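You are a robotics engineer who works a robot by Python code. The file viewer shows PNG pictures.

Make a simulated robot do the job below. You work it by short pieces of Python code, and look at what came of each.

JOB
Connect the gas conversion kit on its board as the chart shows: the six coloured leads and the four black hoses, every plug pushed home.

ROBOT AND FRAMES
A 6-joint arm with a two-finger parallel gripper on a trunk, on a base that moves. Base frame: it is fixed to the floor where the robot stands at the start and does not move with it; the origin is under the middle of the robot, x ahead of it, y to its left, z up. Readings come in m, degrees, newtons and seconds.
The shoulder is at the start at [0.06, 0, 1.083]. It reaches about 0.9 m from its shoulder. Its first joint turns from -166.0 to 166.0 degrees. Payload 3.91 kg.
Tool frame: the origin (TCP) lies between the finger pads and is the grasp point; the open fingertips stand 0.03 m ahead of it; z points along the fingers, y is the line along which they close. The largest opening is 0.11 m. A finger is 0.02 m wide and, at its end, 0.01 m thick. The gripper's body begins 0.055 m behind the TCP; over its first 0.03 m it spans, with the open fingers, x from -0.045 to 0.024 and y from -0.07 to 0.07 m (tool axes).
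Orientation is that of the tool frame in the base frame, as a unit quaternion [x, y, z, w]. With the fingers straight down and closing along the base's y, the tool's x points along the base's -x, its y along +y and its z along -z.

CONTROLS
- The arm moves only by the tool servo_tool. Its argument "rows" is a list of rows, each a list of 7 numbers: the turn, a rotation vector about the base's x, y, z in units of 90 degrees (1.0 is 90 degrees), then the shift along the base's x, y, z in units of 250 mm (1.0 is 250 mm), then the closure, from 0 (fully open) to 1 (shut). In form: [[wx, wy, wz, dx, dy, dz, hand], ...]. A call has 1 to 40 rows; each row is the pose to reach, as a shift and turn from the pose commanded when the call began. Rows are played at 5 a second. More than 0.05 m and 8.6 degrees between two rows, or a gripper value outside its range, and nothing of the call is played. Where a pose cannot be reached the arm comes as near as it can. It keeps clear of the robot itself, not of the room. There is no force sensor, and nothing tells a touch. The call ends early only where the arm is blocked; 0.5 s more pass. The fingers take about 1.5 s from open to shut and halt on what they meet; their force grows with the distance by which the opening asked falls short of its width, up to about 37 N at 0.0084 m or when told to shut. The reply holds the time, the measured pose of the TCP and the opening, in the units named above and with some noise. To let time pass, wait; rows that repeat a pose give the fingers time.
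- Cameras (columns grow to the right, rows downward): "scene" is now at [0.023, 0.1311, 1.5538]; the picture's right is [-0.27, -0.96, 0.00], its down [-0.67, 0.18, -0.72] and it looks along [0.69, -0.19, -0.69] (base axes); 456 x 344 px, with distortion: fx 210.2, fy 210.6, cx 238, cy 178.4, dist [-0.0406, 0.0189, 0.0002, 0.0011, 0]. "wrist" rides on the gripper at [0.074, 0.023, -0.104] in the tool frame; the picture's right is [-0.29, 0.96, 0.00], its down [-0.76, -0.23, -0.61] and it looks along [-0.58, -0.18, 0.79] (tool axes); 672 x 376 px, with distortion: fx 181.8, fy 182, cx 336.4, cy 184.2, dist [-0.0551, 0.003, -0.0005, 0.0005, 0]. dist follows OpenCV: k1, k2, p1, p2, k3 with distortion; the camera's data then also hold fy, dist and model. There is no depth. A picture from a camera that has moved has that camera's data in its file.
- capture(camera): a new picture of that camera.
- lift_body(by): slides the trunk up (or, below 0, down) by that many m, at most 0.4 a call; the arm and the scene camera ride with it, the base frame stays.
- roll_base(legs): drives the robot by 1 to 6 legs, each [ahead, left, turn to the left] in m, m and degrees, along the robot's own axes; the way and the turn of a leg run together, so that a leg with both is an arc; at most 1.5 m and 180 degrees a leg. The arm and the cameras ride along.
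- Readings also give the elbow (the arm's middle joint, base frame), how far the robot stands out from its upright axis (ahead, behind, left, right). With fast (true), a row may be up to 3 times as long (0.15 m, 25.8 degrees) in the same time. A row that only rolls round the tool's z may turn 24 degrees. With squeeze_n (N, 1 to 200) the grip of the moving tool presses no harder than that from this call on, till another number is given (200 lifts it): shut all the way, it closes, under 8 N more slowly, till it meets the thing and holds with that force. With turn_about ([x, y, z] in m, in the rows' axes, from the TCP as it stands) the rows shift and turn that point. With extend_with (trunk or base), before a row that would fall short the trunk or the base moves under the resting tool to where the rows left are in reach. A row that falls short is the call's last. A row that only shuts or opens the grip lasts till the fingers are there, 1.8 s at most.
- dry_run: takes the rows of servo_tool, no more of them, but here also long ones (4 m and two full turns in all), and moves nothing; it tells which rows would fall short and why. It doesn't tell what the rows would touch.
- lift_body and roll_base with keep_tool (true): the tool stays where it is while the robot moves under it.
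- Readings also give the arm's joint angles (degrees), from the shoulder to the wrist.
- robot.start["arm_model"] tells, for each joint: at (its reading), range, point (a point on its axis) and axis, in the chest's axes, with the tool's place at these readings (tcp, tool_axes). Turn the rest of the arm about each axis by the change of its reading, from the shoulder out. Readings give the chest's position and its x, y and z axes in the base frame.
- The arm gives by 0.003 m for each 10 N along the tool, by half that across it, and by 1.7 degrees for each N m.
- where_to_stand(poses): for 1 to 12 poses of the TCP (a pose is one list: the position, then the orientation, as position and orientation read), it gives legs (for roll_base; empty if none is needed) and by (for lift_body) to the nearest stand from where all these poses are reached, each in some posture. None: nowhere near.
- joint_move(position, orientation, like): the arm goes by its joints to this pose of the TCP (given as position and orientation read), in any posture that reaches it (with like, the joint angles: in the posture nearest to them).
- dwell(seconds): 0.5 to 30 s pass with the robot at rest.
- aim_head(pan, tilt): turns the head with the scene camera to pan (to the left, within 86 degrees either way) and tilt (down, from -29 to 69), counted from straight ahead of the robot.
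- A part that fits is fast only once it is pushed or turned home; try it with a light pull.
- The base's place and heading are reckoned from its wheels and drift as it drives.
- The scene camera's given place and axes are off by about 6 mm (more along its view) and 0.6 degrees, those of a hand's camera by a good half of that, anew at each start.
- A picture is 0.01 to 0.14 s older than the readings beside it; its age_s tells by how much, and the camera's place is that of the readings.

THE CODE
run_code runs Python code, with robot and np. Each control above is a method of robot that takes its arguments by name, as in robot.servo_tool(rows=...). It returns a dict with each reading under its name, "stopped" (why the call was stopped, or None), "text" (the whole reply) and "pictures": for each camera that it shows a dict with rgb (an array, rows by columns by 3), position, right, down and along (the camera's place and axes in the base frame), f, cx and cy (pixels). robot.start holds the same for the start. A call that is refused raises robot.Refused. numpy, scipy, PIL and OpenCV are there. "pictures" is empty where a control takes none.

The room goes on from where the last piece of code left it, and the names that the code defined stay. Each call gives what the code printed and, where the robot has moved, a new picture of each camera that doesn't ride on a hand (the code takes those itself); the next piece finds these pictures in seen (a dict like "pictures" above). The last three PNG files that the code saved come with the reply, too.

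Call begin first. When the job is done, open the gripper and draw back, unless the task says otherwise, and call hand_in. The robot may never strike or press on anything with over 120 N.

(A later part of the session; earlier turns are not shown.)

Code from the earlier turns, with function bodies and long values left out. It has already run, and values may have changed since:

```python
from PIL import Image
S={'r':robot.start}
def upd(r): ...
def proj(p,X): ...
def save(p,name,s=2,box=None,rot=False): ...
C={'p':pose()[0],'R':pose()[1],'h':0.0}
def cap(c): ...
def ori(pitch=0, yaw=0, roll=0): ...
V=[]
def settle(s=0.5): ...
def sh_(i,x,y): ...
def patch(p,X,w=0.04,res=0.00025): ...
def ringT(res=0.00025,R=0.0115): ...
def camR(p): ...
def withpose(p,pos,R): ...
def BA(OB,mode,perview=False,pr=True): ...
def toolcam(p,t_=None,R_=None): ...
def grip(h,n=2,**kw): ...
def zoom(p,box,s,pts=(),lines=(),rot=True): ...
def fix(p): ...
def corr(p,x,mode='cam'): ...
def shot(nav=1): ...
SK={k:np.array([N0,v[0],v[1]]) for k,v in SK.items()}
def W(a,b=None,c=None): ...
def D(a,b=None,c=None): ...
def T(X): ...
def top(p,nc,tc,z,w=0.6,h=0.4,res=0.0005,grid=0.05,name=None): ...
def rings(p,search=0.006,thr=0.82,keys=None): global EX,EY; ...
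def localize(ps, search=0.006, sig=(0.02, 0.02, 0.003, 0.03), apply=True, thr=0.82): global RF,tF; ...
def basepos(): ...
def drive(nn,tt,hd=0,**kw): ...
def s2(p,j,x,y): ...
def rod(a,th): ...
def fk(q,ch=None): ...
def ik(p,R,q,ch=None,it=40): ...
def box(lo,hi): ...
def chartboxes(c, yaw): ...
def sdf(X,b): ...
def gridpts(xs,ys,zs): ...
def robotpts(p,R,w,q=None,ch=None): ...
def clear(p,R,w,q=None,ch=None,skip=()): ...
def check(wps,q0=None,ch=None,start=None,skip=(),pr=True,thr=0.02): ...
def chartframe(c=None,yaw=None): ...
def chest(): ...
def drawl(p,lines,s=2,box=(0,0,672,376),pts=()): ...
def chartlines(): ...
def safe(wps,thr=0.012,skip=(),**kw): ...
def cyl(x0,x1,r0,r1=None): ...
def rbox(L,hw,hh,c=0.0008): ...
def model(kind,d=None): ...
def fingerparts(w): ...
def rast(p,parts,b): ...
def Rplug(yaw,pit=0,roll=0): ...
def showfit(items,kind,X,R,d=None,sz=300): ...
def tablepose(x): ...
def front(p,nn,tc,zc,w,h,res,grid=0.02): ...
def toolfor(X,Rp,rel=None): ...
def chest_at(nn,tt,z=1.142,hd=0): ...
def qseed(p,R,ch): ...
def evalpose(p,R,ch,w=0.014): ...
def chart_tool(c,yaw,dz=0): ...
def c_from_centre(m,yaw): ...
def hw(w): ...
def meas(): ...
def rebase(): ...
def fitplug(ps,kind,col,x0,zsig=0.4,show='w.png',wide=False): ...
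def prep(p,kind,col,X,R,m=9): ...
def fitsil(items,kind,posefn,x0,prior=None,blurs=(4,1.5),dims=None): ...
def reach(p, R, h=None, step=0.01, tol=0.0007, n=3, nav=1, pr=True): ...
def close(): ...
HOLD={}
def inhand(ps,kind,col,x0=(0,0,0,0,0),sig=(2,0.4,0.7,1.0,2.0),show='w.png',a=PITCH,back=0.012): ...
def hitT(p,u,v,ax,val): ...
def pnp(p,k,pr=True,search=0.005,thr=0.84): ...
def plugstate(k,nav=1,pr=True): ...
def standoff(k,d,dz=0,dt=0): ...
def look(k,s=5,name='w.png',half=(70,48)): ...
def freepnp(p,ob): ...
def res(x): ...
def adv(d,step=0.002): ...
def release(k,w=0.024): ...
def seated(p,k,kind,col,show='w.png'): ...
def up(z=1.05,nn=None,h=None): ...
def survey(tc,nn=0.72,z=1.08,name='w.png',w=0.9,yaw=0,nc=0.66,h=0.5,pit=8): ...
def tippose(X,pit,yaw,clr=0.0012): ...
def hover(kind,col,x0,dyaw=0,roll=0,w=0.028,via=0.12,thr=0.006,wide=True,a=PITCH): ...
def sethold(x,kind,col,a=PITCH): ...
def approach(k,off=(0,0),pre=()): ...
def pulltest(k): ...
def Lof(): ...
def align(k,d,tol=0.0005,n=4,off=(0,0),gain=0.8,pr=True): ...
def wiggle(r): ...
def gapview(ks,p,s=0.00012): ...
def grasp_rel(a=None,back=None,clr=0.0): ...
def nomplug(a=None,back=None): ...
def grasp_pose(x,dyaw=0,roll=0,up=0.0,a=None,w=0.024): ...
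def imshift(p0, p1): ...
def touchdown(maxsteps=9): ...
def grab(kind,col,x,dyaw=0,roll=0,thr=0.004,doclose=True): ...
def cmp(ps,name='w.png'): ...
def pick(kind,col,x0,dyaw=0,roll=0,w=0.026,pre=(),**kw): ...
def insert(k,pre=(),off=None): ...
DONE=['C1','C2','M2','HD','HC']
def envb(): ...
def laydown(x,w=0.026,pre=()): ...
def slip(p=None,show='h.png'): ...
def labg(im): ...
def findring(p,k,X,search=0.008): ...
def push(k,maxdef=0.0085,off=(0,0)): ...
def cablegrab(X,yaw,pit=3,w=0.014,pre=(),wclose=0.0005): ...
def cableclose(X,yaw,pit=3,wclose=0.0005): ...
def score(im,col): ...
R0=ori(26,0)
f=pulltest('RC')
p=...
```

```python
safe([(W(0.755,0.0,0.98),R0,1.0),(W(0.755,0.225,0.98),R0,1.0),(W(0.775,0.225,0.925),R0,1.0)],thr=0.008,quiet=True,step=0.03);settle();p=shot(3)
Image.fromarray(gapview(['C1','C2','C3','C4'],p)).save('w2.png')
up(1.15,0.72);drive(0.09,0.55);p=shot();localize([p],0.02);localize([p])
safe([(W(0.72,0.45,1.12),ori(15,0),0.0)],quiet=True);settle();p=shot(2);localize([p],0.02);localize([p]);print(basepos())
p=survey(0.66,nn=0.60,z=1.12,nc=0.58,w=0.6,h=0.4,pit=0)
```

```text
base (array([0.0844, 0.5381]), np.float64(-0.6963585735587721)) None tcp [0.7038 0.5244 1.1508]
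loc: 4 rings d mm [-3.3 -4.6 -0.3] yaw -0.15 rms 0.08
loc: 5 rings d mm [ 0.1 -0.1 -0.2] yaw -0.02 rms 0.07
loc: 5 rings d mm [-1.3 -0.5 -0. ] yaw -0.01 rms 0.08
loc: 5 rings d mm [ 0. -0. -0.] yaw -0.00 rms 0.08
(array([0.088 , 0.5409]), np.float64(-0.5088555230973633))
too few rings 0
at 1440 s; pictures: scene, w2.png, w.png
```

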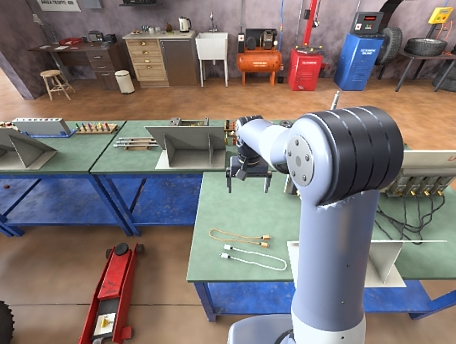

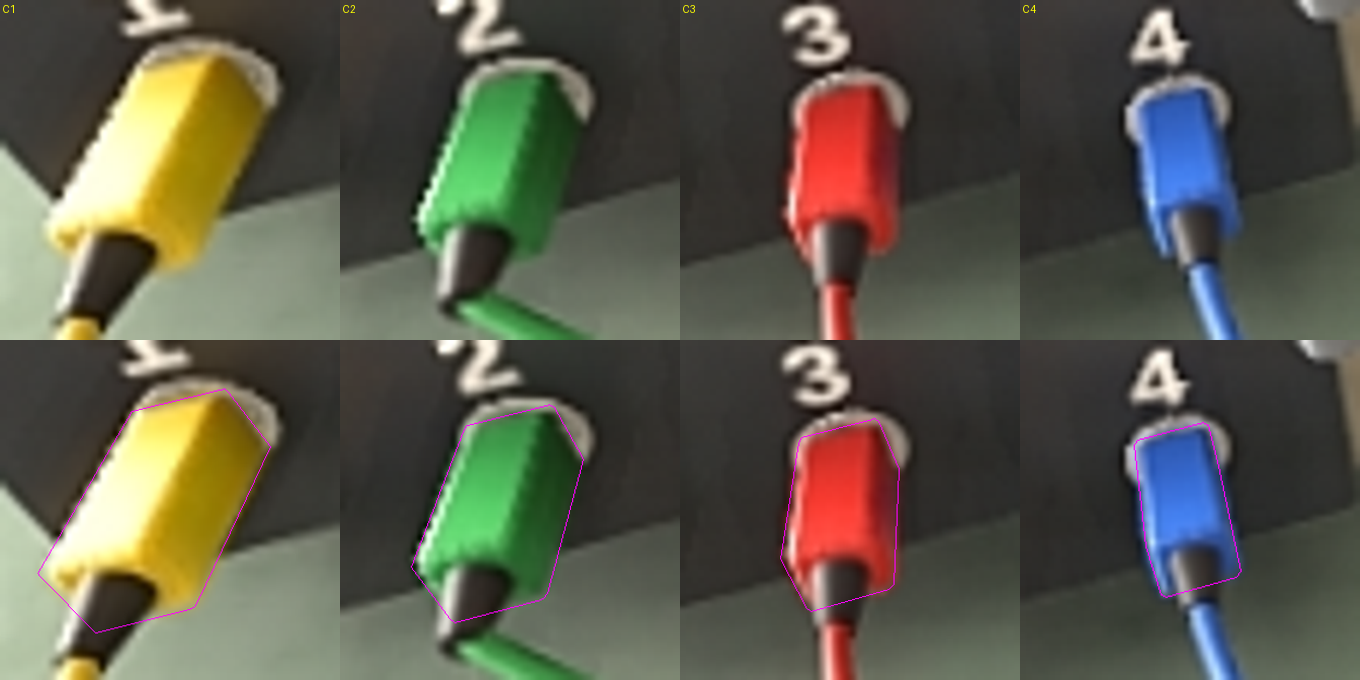

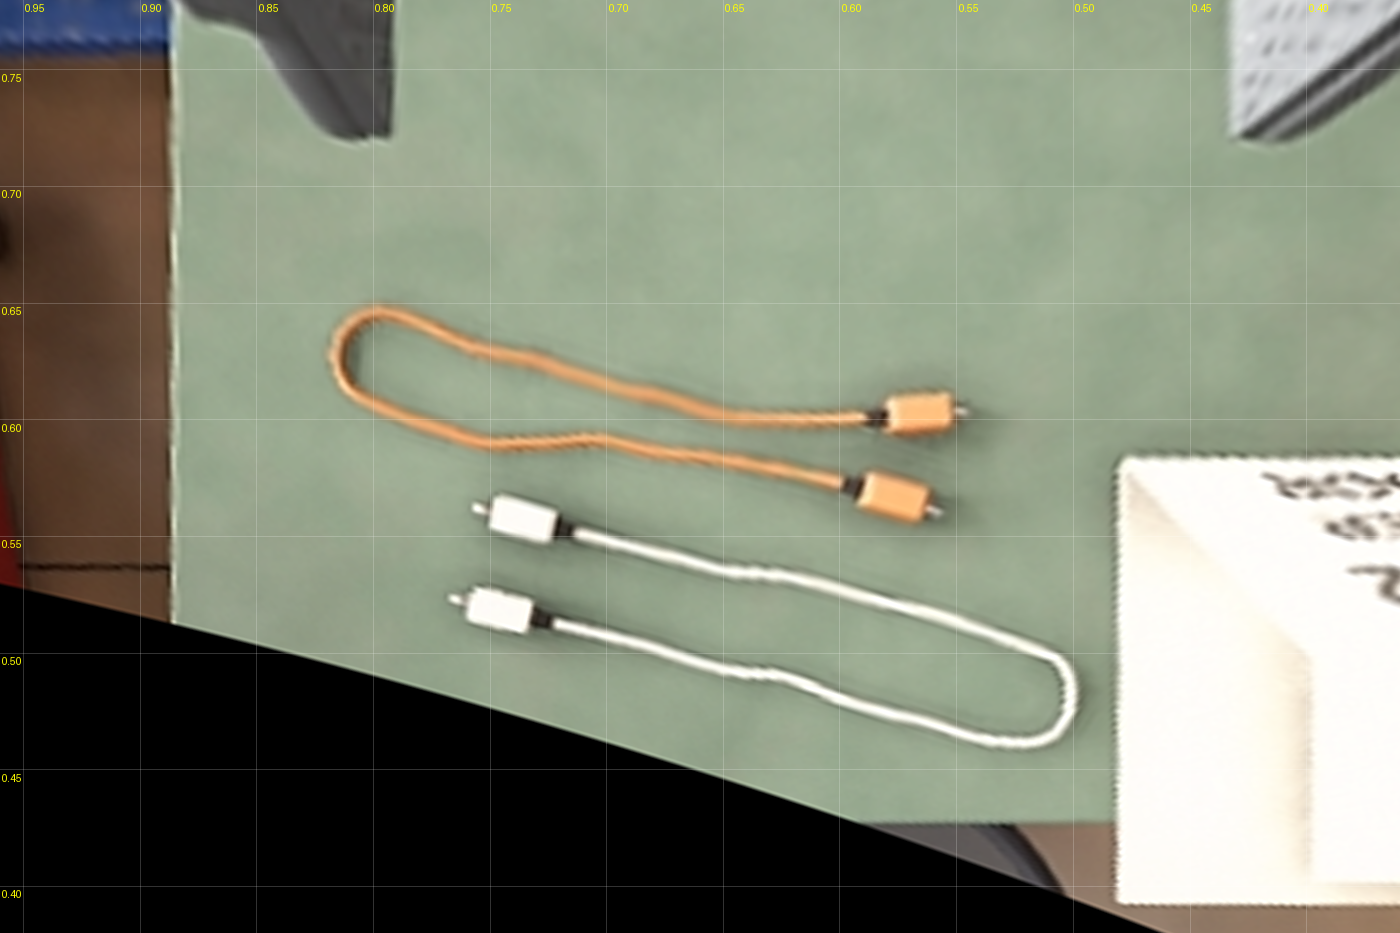

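```python
safe([(W(0.62,0.62,1.03),ori(26,-50),hw(0.024))],quiet=True)
x=hover('lead','orange',[604,552,787,-87,0],w=0.024);print(x,S['r']['joint angles'])
```

```text
code16:20: RuntimeWarning: overflow encountered in scalar multiply
  dx=0.5*(sc[y,x-1]-sc[y,x+1])/(sc[y,x-1]-2*sc[y,x]+sc[y,x+1]);dy=0.5*(sc[y-1,x]-sc[y+1,x])/(sc[y-1,x]-2*sc[y,x]+sc[y+1,x])
too few rings 1
plug [603.7 554.8 787.1 -84.   -0.1] cost 9.4
plug [603.7 554.8 787.  -84.   -0. ] cost 9.4
[603.6625 554.8383 787.0392 -83.9743  -0.0321] [-16.2, 64.2, 0.0, 84.4, -38.0, 44.4, 133.3]
at 1445 s; pictures: scene, w.png
```

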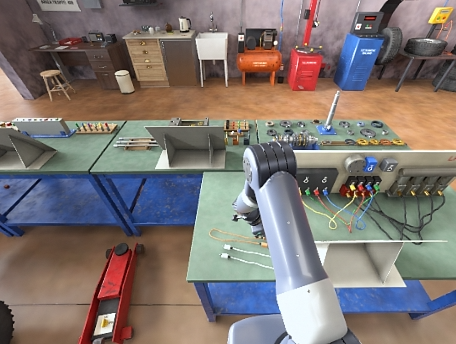

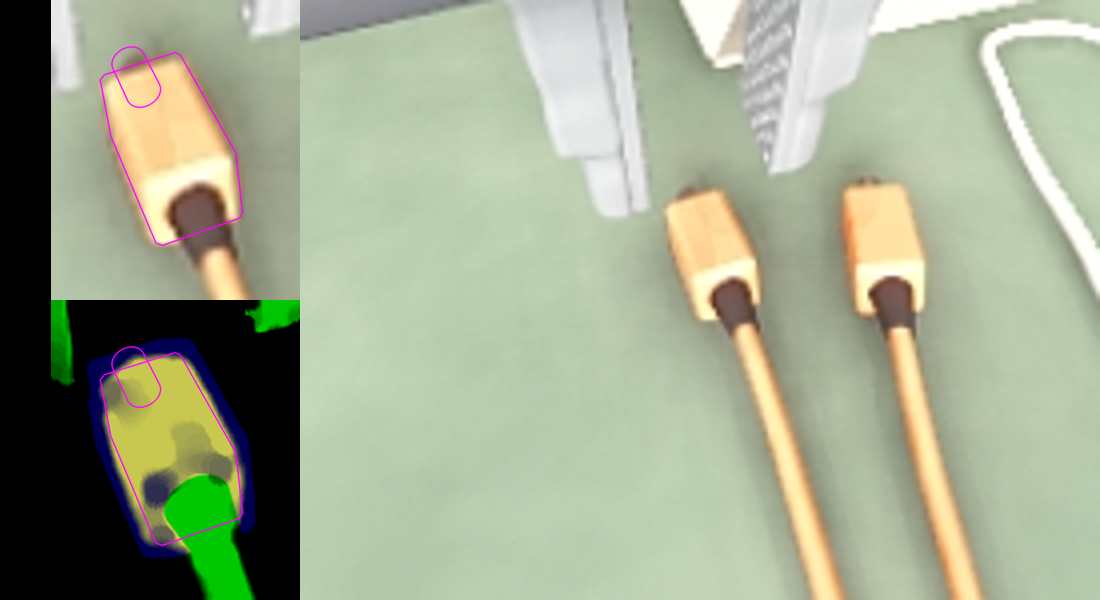

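```python
_score3=score
def score(im,col):
    f=_score3(im,col)
    if col=='orange':
        a=im.astype(np.float32);f=np.maximum(f,np.minimum((a[...,0]-a[...,2]-18)/25,(a[...,0]-a[...,1]+14)/12))
    return f
p=V[-1];x=fitplug([p],'lead','orange',np.r_[x[:2],787,x[3],0],show=None)
grab('lead','orange',x)
```

```text
plug [604.3 555.2 787.2 -81.9  -0. ] cost 9.2
 reach err [-2.1 -0.2  1.1] [ 0.1 -0.1 -0.1]
 reach err [ 1.9 -0.2  0. ] [ 0.1 -0.1 -0.1]
touch 2.2:(-0.55,0.61) 0.3:(-0.53,1.10) 0.3:(0.21,0.37) -0.9:(-0.98,1.69) -1.3:(0.15,0.27) -1.3:(0.02,0.02) -2.0:(0.00,0.04)
inhand [-0.14 -3.04  0.02  1.68  0.02] cost 10.6
inhand [0.57 0.68 0.02 2.98 0.04] cost 11.5
width 0.0131
inhand [-0.3  -0.19  0.03  0.26 -0.06] cost 7.7
lifted, width 0.0131
at 1461 s; pictures: scene, h0.png, h.png, w.png
```

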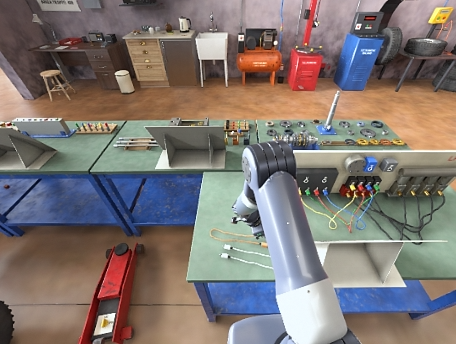

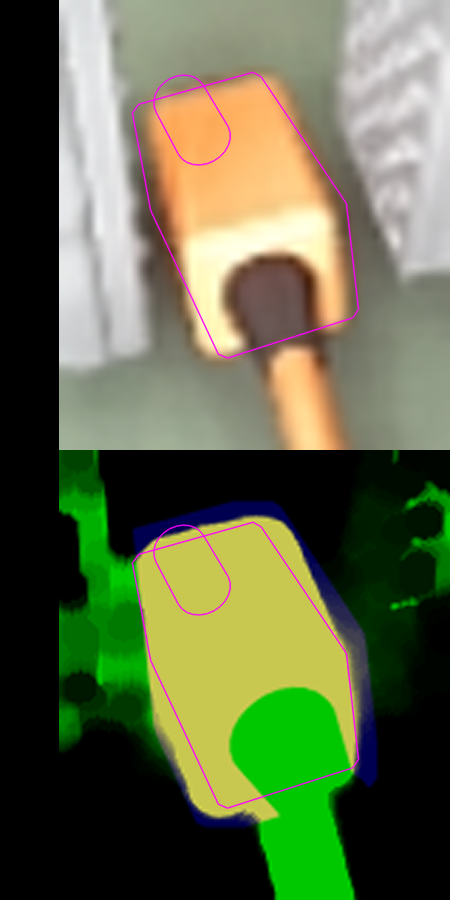

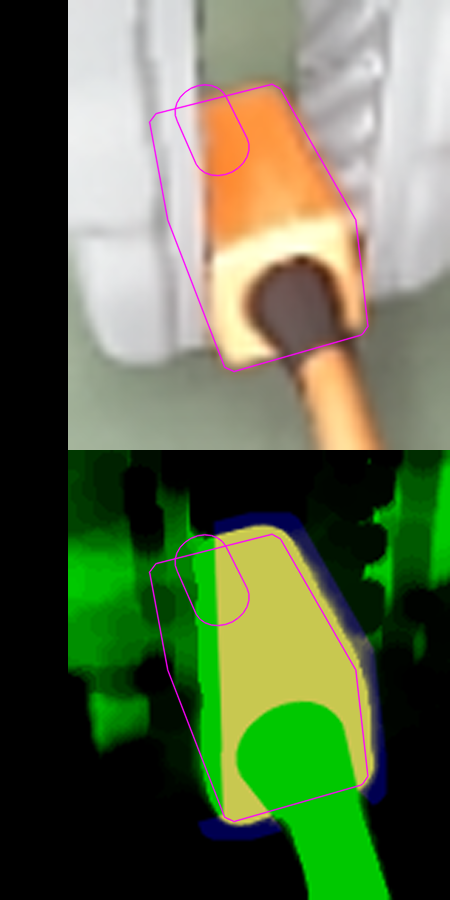

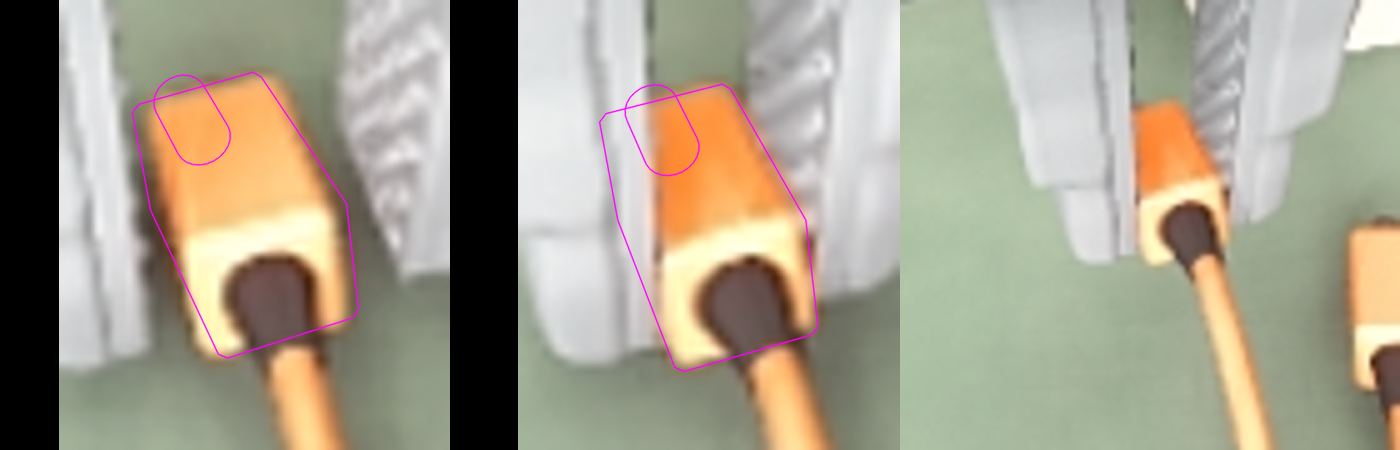

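```python
safe([(W(0.64,0.62,0.95),ori(26,-75),1.0),(W(0.70,0.65,1.15),ori(26,-40),1.0),(W(0.745,0.63,1.30),ori(26,-10),1.0),(W(0.75,0.62,1.36),R0,1.0)],step=0.015,astep=4,quiet=True);upd(robot.dwell(seconds=2.0))
s=cap('scene');Image.fromarray(s['rgb']).crop((150,20,456,320)).resize((918,900)).save('a.png')
p=shot(3);cmp([HOLD['pic'],p],'h.png');print(S['r']['width'])
```

```text
0.0131
at 1472 s; pictures: scene, a.png, h.png
```

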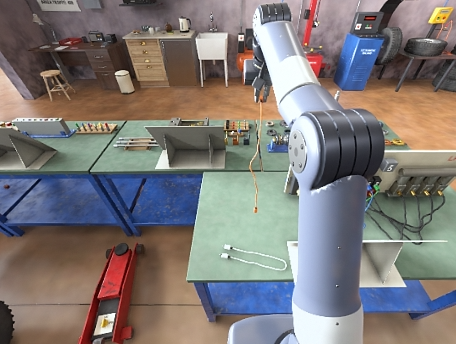

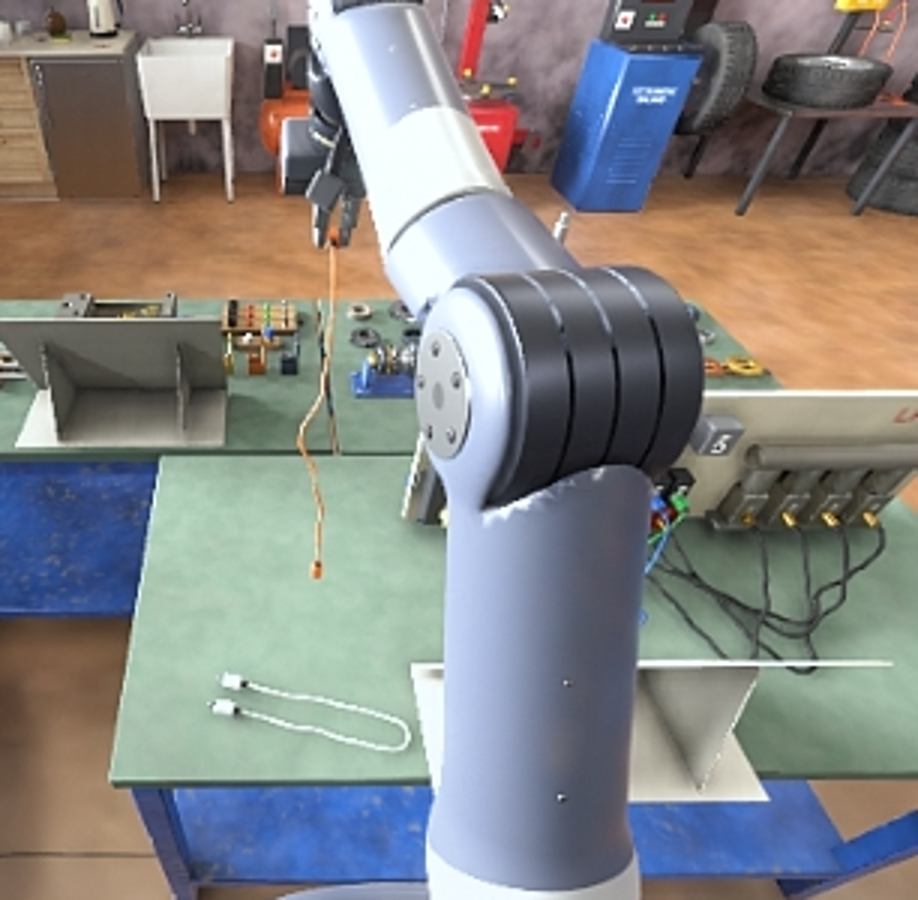

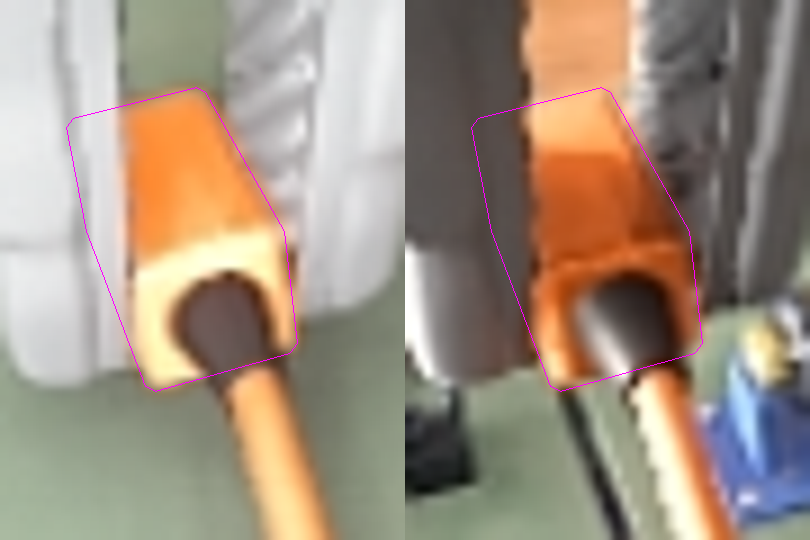

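```python
safe([(W(0.77,0.65,1.33),R0,1.0)],step=0.008,quiet=True);upd(robot.dwell(seconds=2.0))
safe([(W(0.77,0.645,1.29),R0,1.0),(W(0.765,0.60,1.23),R0,1.0),(W(0.755,0.48,1.13),R0,1.0),(W(0.74,0.37,1.02),R0,1.0)],step=0.012,quiet=True);settle()
p=shot(2);localize([p],0.02);localize([p]);save(p,'a.png',2,rot=True)
print(S['r']['width'],basepos());slip(p)
check([(*standoff('CV',0.075,0.025),1.0),(*standoff('CV',0.0),1.0)])
```

```text
loc: 15 rings d mm [-1.1  0.4 -0. ] yaw -0.04 rms 0.12
loc: 15 rings d mm [-0. -0.  0.] yaw -0.00 rms 0.12
0.0131 (array([0.0888, 0.54  ]), np.float64(-0.46531529307588926))
inhand [ 0.11 -0.18  0.86  0.18  0.  ] cost 7.4
inhand [ 0.11 -0.17  2.11  0.17  0.  ] cost 9.9
slip z 1.3
ikerr 0.0000 jump 5 lim 54 q [ 17.  64.  58.  13.  34. -27.] {'finger/parts': 5}
at 1486 s; pictures: scene, a.png, h.png
```

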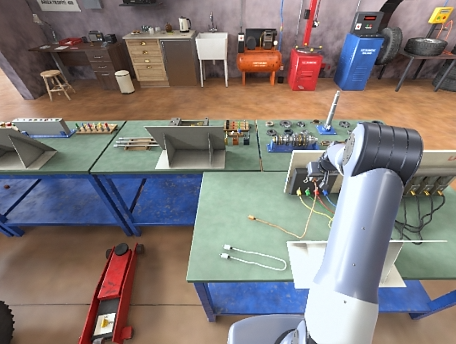

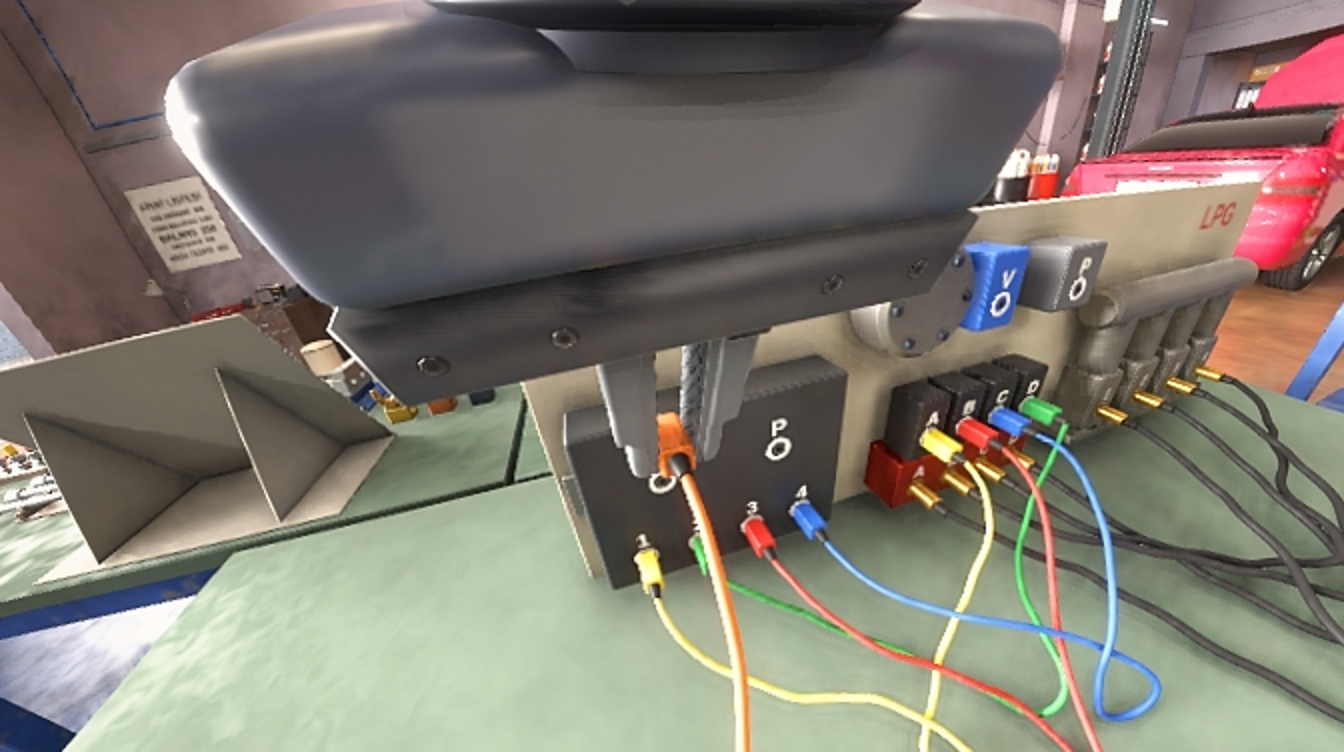

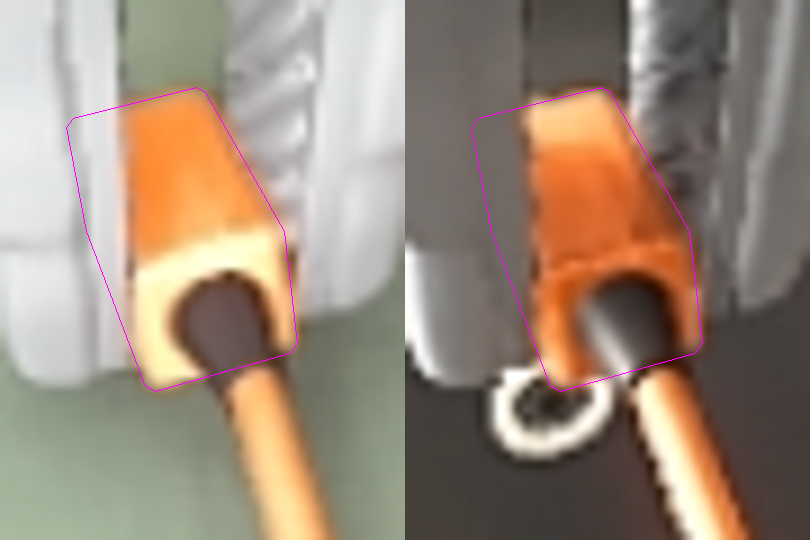

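```python
HOLD['pic']=p
ok=insert('CV',off=(0,-0.0008))
```

```text
loc: 13 rings d mm [ 1.1 -0.9 -0.2] yaw 0.03 rms 0.11
face n -39.5 | tip t -0.92 z 0.83 | yaw 0.2 pitch -0.2  [P V CP HAl HBl RAl RBl RCl RDl Pl Vl C4l C3l] shift [-0.1 -0.   0.1] sd [0.7 0.4 0.5] rms 0.2
face n -20.8 | tip t 0.31 z -1.17 | yaw 0.1 pitch -0.2  [P V CP HAl HBl RAl RBl RCl RDl Pl Vl C4l C3l C2l C1l CPl] shift [-0.4 -0.5  1.1] sd [0.4 0.2 0.4] rms 0.3
face n -20.8 | tip t 0.31 z -1.17 | yaw 0.1 pitch -0.2  [P V CP HAl HBl RAl RBl RCl RDl Pl Vl C4l C3l C2l C1l CPl] shift [-0.5 -0.5  1.1] sd [0.4 0.2 0.4] rms 0.3
face n -11.9 | tip t 0.15 z -1.03 | yaw 0.1 pitch -0.2  [P V CP HAl RAl RBl RCl RDl Pl Vl C4l C3l C2l C1l CPl] shift [-0.2 -1.5  0.2] sd [0.4 0.2 0.4] rms 0.3
push face(defl|t,z): -7.2(0.5|-0.1,-0.9) -5.5(1.8|-0.1,-1.0) -4.1(3.4|-0.1,-0.9) -3.0(5.3|-0.1,-0.9) 1.1(4.2|-0.1,-1.0) 1.1(6.0|-0.1,-1.1) 1.1(7.8|-0.2,-1.1)
unloaded face n 1.1
ok True width 0.0131
at 1501 s; pictures: scene, w.png, h.png
```

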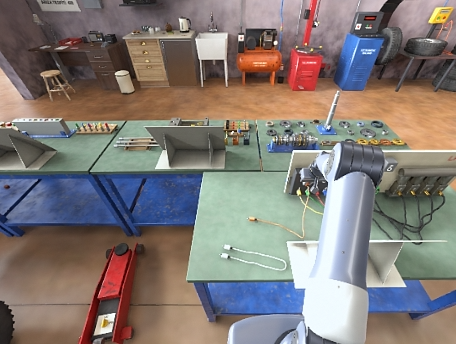

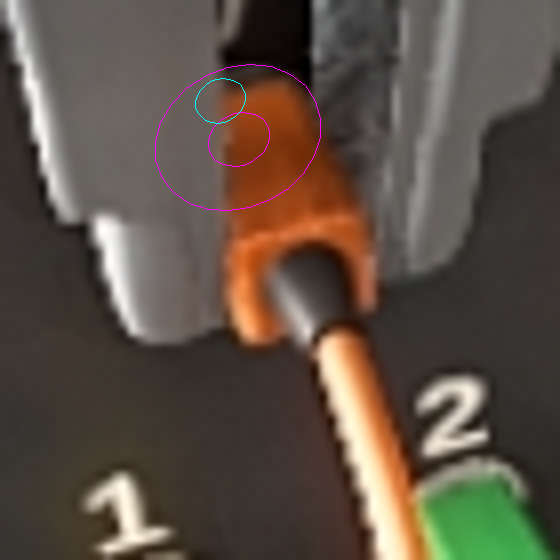

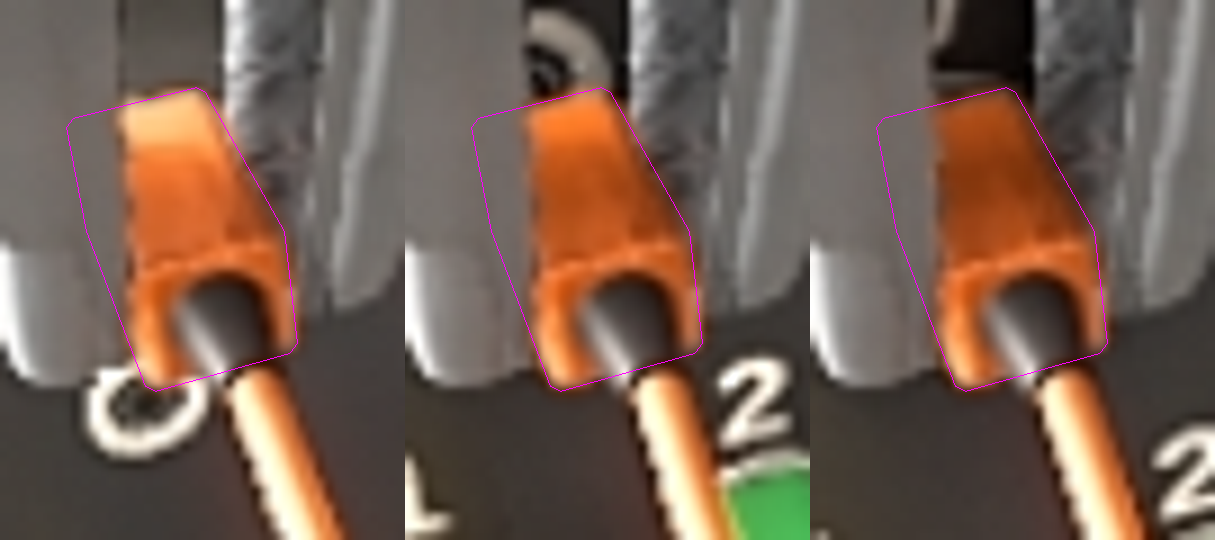

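```python
f=pulltest('CV')
if f>-0.001:
    release('CV');DONE.append('CV');up(1.10)
    p=survey(0.62,nn=0.72,z=1.08,nc=0.66,w=0.6,h=0.4,pit=3)
```

```text
after light pull: face n 1.1
too few rings 1
at 1509 s; pictures: scene, w.png
```

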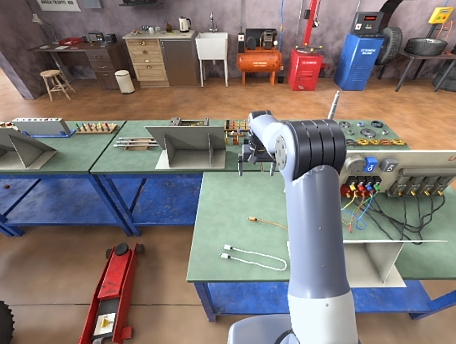

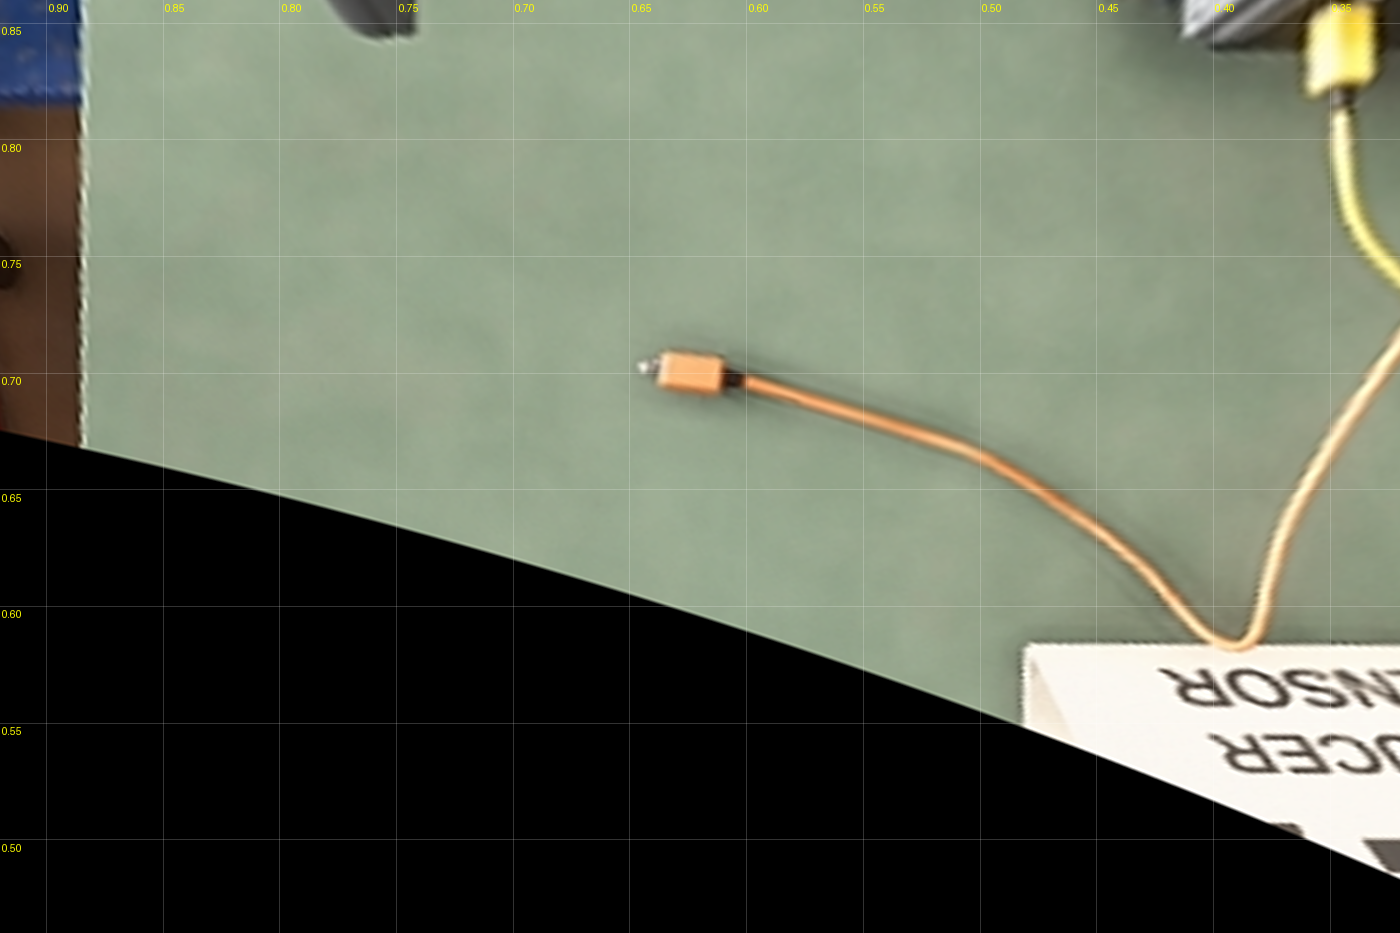

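```python
def score(im,col):
    f=_score3(im,col)
    if col=='orange':
        a=im.astype(np.float32);f=np.maximum(f,np.minimum((a[...,0]-a[...,2]-18)/40,(a[...,0]-225)/25))
    return f
x=pick('lead','orange',[702,637,787,84,0],pre=[(W(0.71,0.62,1.03),ori(26,45),hw(0.026))]);print(x)
Image.open('w.png').save('w3.png')
if S['r']['width']>0.012 and S['r']['width']<0.015:
    safe([(W(0.71,0.59,0.95),ori(26,70),1.0),(W(0.725,0.50,1.08),ori(26,25),1.0),(W(0.735,0.36,1.16),R0,1.0)],step=0.015,astep=5,quiet=True);settle()
    p=shot(3);x0=HOLD['x'].copy();xx=inhand([p],'lead','orange',x0=x0,sig=(1.5,0.1,0.1,0.2,0.5),show=None);print(x0,xx);cmp([HOLD['pic'],p],'h.png')
    save(p,'a.png',2,rot=True)
```

```text
too few rings 0
plug [701.8 637.5 787.   83.8   0. ] cost 5.3
plug [701.8 637.5 787.   83.8  -0. ] cost 5.3
 reach err [ 0.2 -1.   2. ] [0.3 0.1 0.2]
 reach err [-1.3  1.3 -0.9] [-0.2 -0.2 -0.3]
touch 0.4:(1.36,2.54) -1.2:(-0.38,1.04) -0.8:(0.79,0.02) -0.8:(0.03,0.00) -0.8:(0.03,0.09)
inhand [ 0.47 -0.76 -0.   -0.09  0.01] cost 4.4
width 0.0131
inhand [ 0.01 -0.18  0.02  0.25 -0.12] cost 10.1
lifted, width 0.0131
[701.7691 637.5002 786.9726  83.7612  -0.0078]
inhand [-0.35 -0.17  0.02  0.24 -0.07] cost 11.4
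[ 0.2393 -0.1     0.      0.15    0.    ] [-0.3518 -0.1747  0.0246  0.2434 -0.0697]
at 1535 s; pictures: scene, w3.png, h.png, a.png
```

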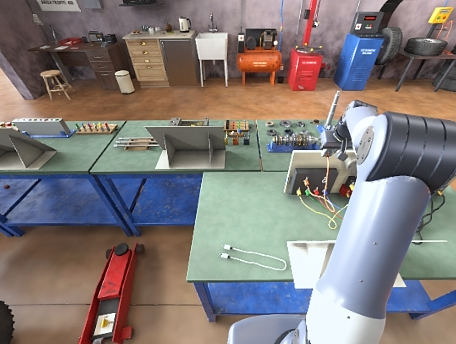

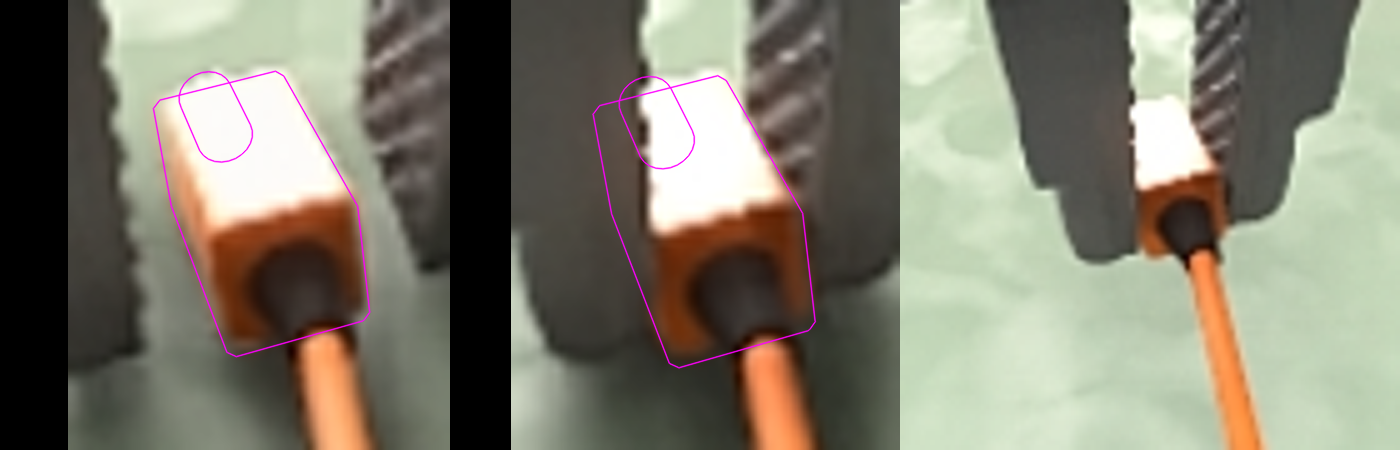

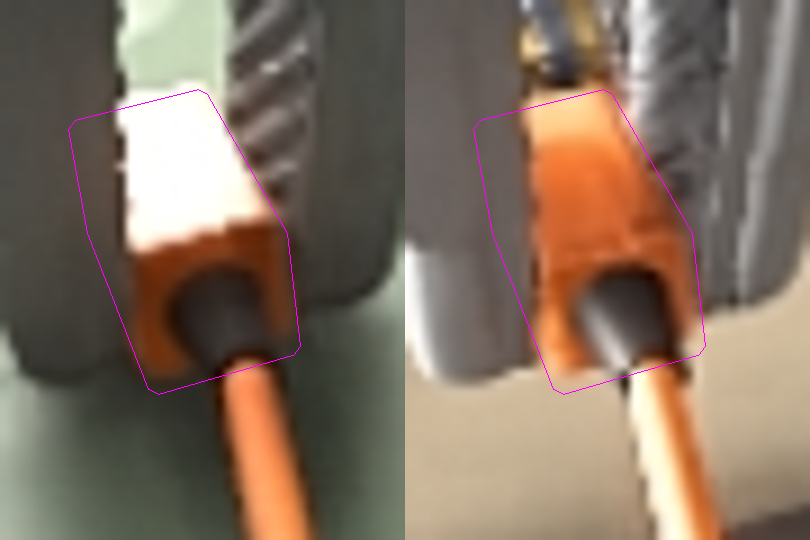

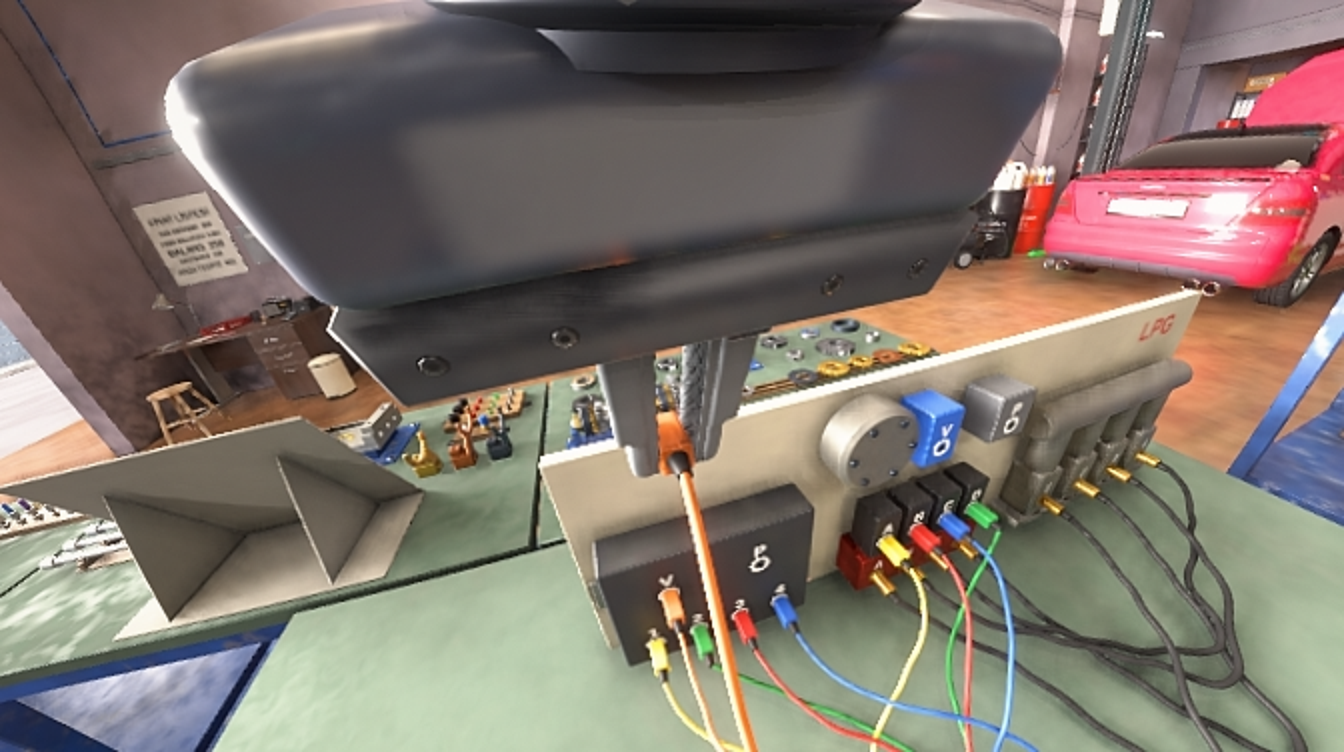

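```python
sethold((0.9,-0.1,0,0.15,0),'lead','orange');HOLD['pic']=p
safe([(W(0.735,0.36,1.12),R0,1.0)],quiet=True)
drive(0.10,0.28)
p=shot();localize([p],0.02);localize([p]);print(basepos())
check([(*standoff('V',0.075,0.025),1.0),(*standoff('V',0.0),1.0)])
safe([(*standoff('V',0.06,0.02),1.0)],step=0.015,quiet=True);settle()
p=shot(2);localize([p],0.012);save(p,'a.png',2,rot=True);cmp([HOLD['pic'],p],'h.png');print(SK['V'],SK['P'])
```

```text
base (array([0.1016, 0.2789]), np.float64(-0.19077620713847665)) None tcp [0.7469 0.0989 1.1179]
loc: 12 rings d mm [ 1.2  1.3 -0.9] yaw 0.01 rms 0.12
loc: 12 rings d mm [ 0.  0. -0.] yaw 0.00 rms 0.12
(array([0.1004, 0.2778]), np.float64(-0.20693508609534206))
ikerr 0.0000 jump 5 lim 57 q [ 19.  56.  59.  13.  41. -27.] {'finger/parts': 1}
loc: 12 rings d mm [ 0.8 -0.3  0. ] yaw 0.01 rms 0.08
[0.824  0.0901 0.9903] [ 0.824  -0.0018  0.9884]
at 1541 s; pictures: scene, a.png, h.png
```

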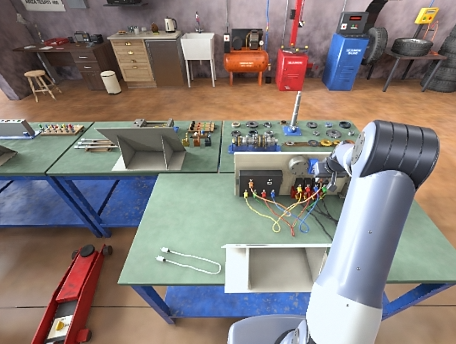

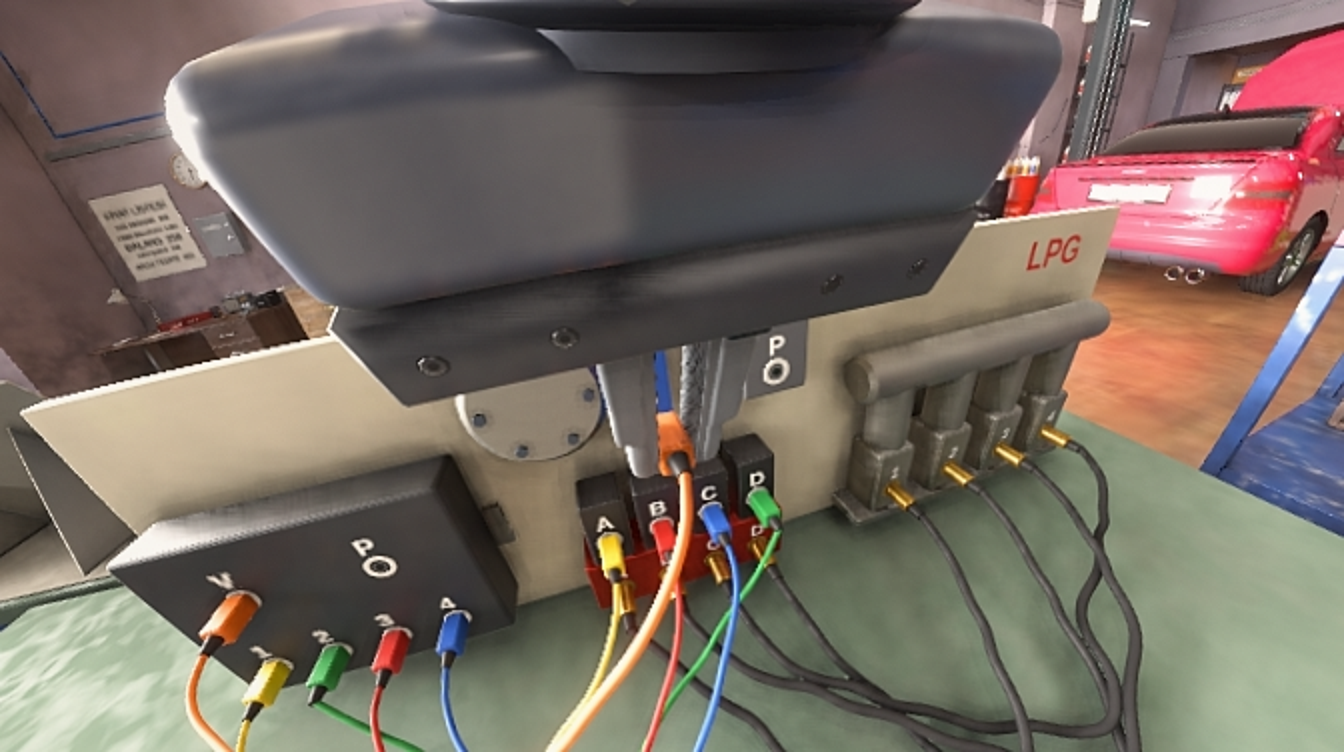

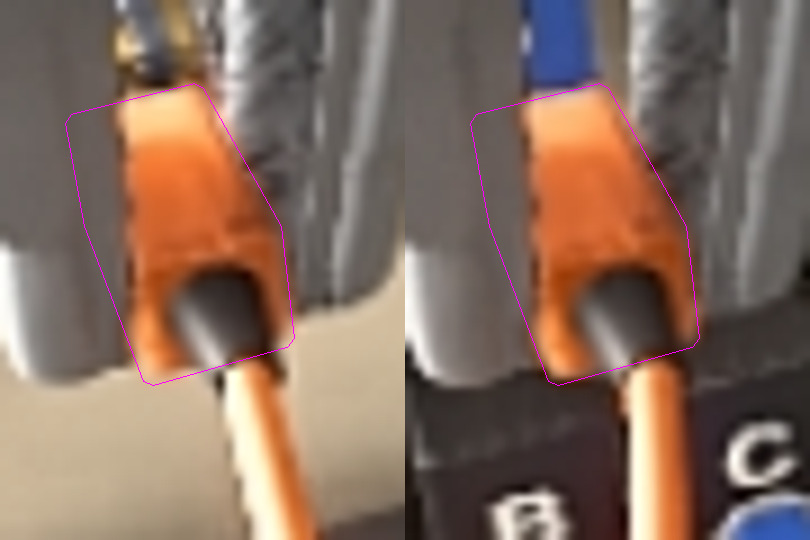

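```python
pA=p
safe([(W(0.755,0.09,1.06),R0,1.0),(W(0.755,0.02,1.06),R0,1.0)],step=0.02,quiet=True);settle();pB=shot(3);localize([pB],0.012)
a=zoom(pA,(360,130,460,210),7);b=zoom(pB,(360,130,510,250),5)
a.save('a.png');b.save('b.png')
```

```text
loc: 15 rings d mm [-0.6  0.6  1.4] yaw -0.03 rms 0.12
at 1543 s; pictures: scene, a.png, b.png
```

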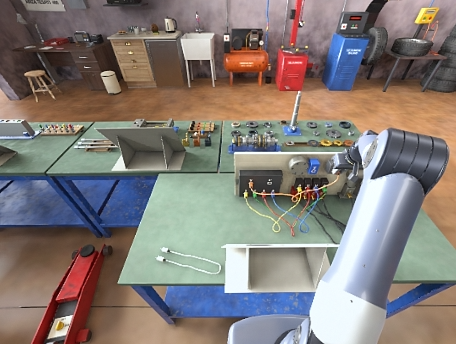

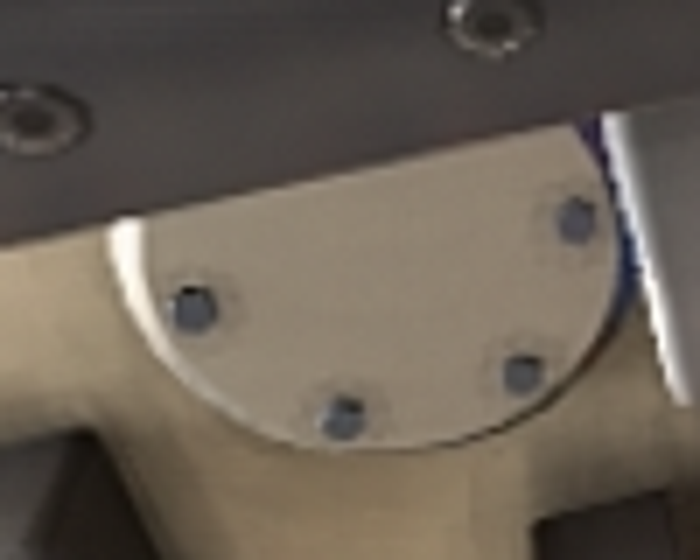

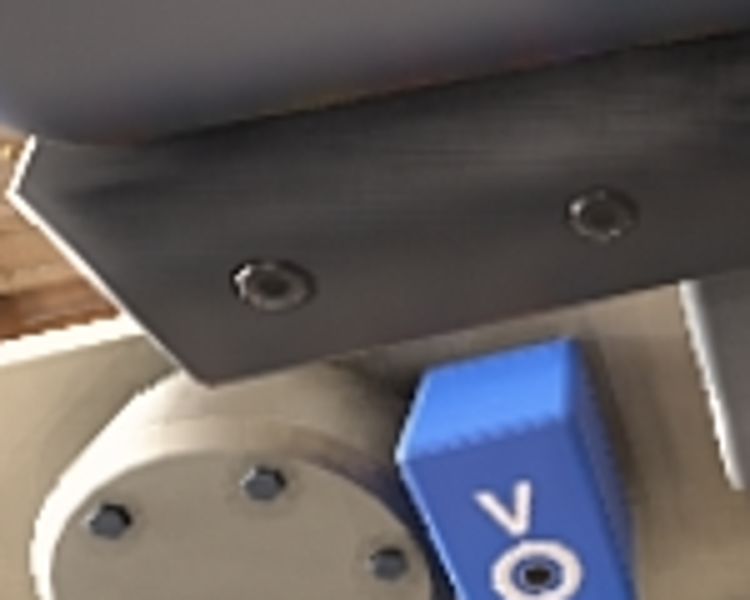

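```python
from scipy.optimize import least_squares
def tri2(obs,X0):
    f=lambda X:np.concatenate([proj(p,W(X))[0]-np.array(uv) for p,uv in obs]);r=least_squares(f,X0);return r.x,np.abs(r.fun).max()
print(tri2([(pA,(460-577/7-0.5,210-220/7-0.5)),(pB,(510-388/5-0.5,250-565/5-0.5))],[0.82,0.12,1.0]))
print(envb()['parts'])
```

```text
(array([0.8267, 0.1202, 1.0008]), np.float64(0.3576520862894199))
[(array([0.847 , 0.0225, 0.8725]), array([[1., 0., 0.],
       [0., 1., 0.],
       [0., 0., 1.]]), array([0.023 , 0.4025, 0.0925])), (array([0.845 , 0.09  , 0.9925]), array([[1., 0., 0.],
       [0., 1., 0.],
       [0., 0., 1.]]), array([0.025 , 0.12  , 0.0425]))]
at 1543 s; pictures: none, as the robot has not moved
```

```python
ok=insert('V',off=(0,-0.0008))
```

```text
loc: 13 rings d mm [ 0.5 -0.3  0. ] yaw -0.06 rms 0.09
face n -39.4 | tip t 0.06 z 0.80 | yaw 0.0 pitch -0.0  [P CP RAl RBl RCl RDl M1l C4l C3l C2l C1l CPl CVl] shift [-0.   0.1  0.1] sd [0.3 0.3 0.3] rms 0.2
face n -21.1 | tip t 0.13 z -0.88 | yaw 0.0 pitch -0.0  [P CP RAl RBl RCl RDl M1l Pl C4l C3l C2l C1l CPl CVl] shift [ 0.1 -0.6  1.2] sd [0.3 0.2 0.2] rms 0.3
face n -21.1 | tip t 0.13 z -0.88 | yaw 0.0 pitch -0.0  [P CP RAl RBl RCl RDl M1l Pl C4l C3l C2l C1l CPl CVl] shift [ 0.1 -0.6  1.2] sd [0.3 0.2 0.2] rms 0.3
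face n -12.4 | tip t -0.01 z -0.81 | yaw 0.0 pitch -0.0  [P CP RAl RCl RDl M1l Pl C4l C3l C2l C1l CPl CVl] shift [0.2 0.2 2.2] sd [0.3 0.3 0.2] rms 0.3
push face(defl|t,z): -7.8(1.1|-0.1,-0.6) -7.1(2.4|-0.1,-0.6) -5.2(3.5|-0.1,-0.7) -4.1(5.4|-0.1,-0.7) 0.1(4.2|-0.1,-0.6) 0.2(5.9|-0.1,-0.7) 0.2(7.7|-0.1,-0.7)
unloaded face n 0.2
ok True width 0.0131
at 1559 s; pictures: scene, w.png, h.png
```

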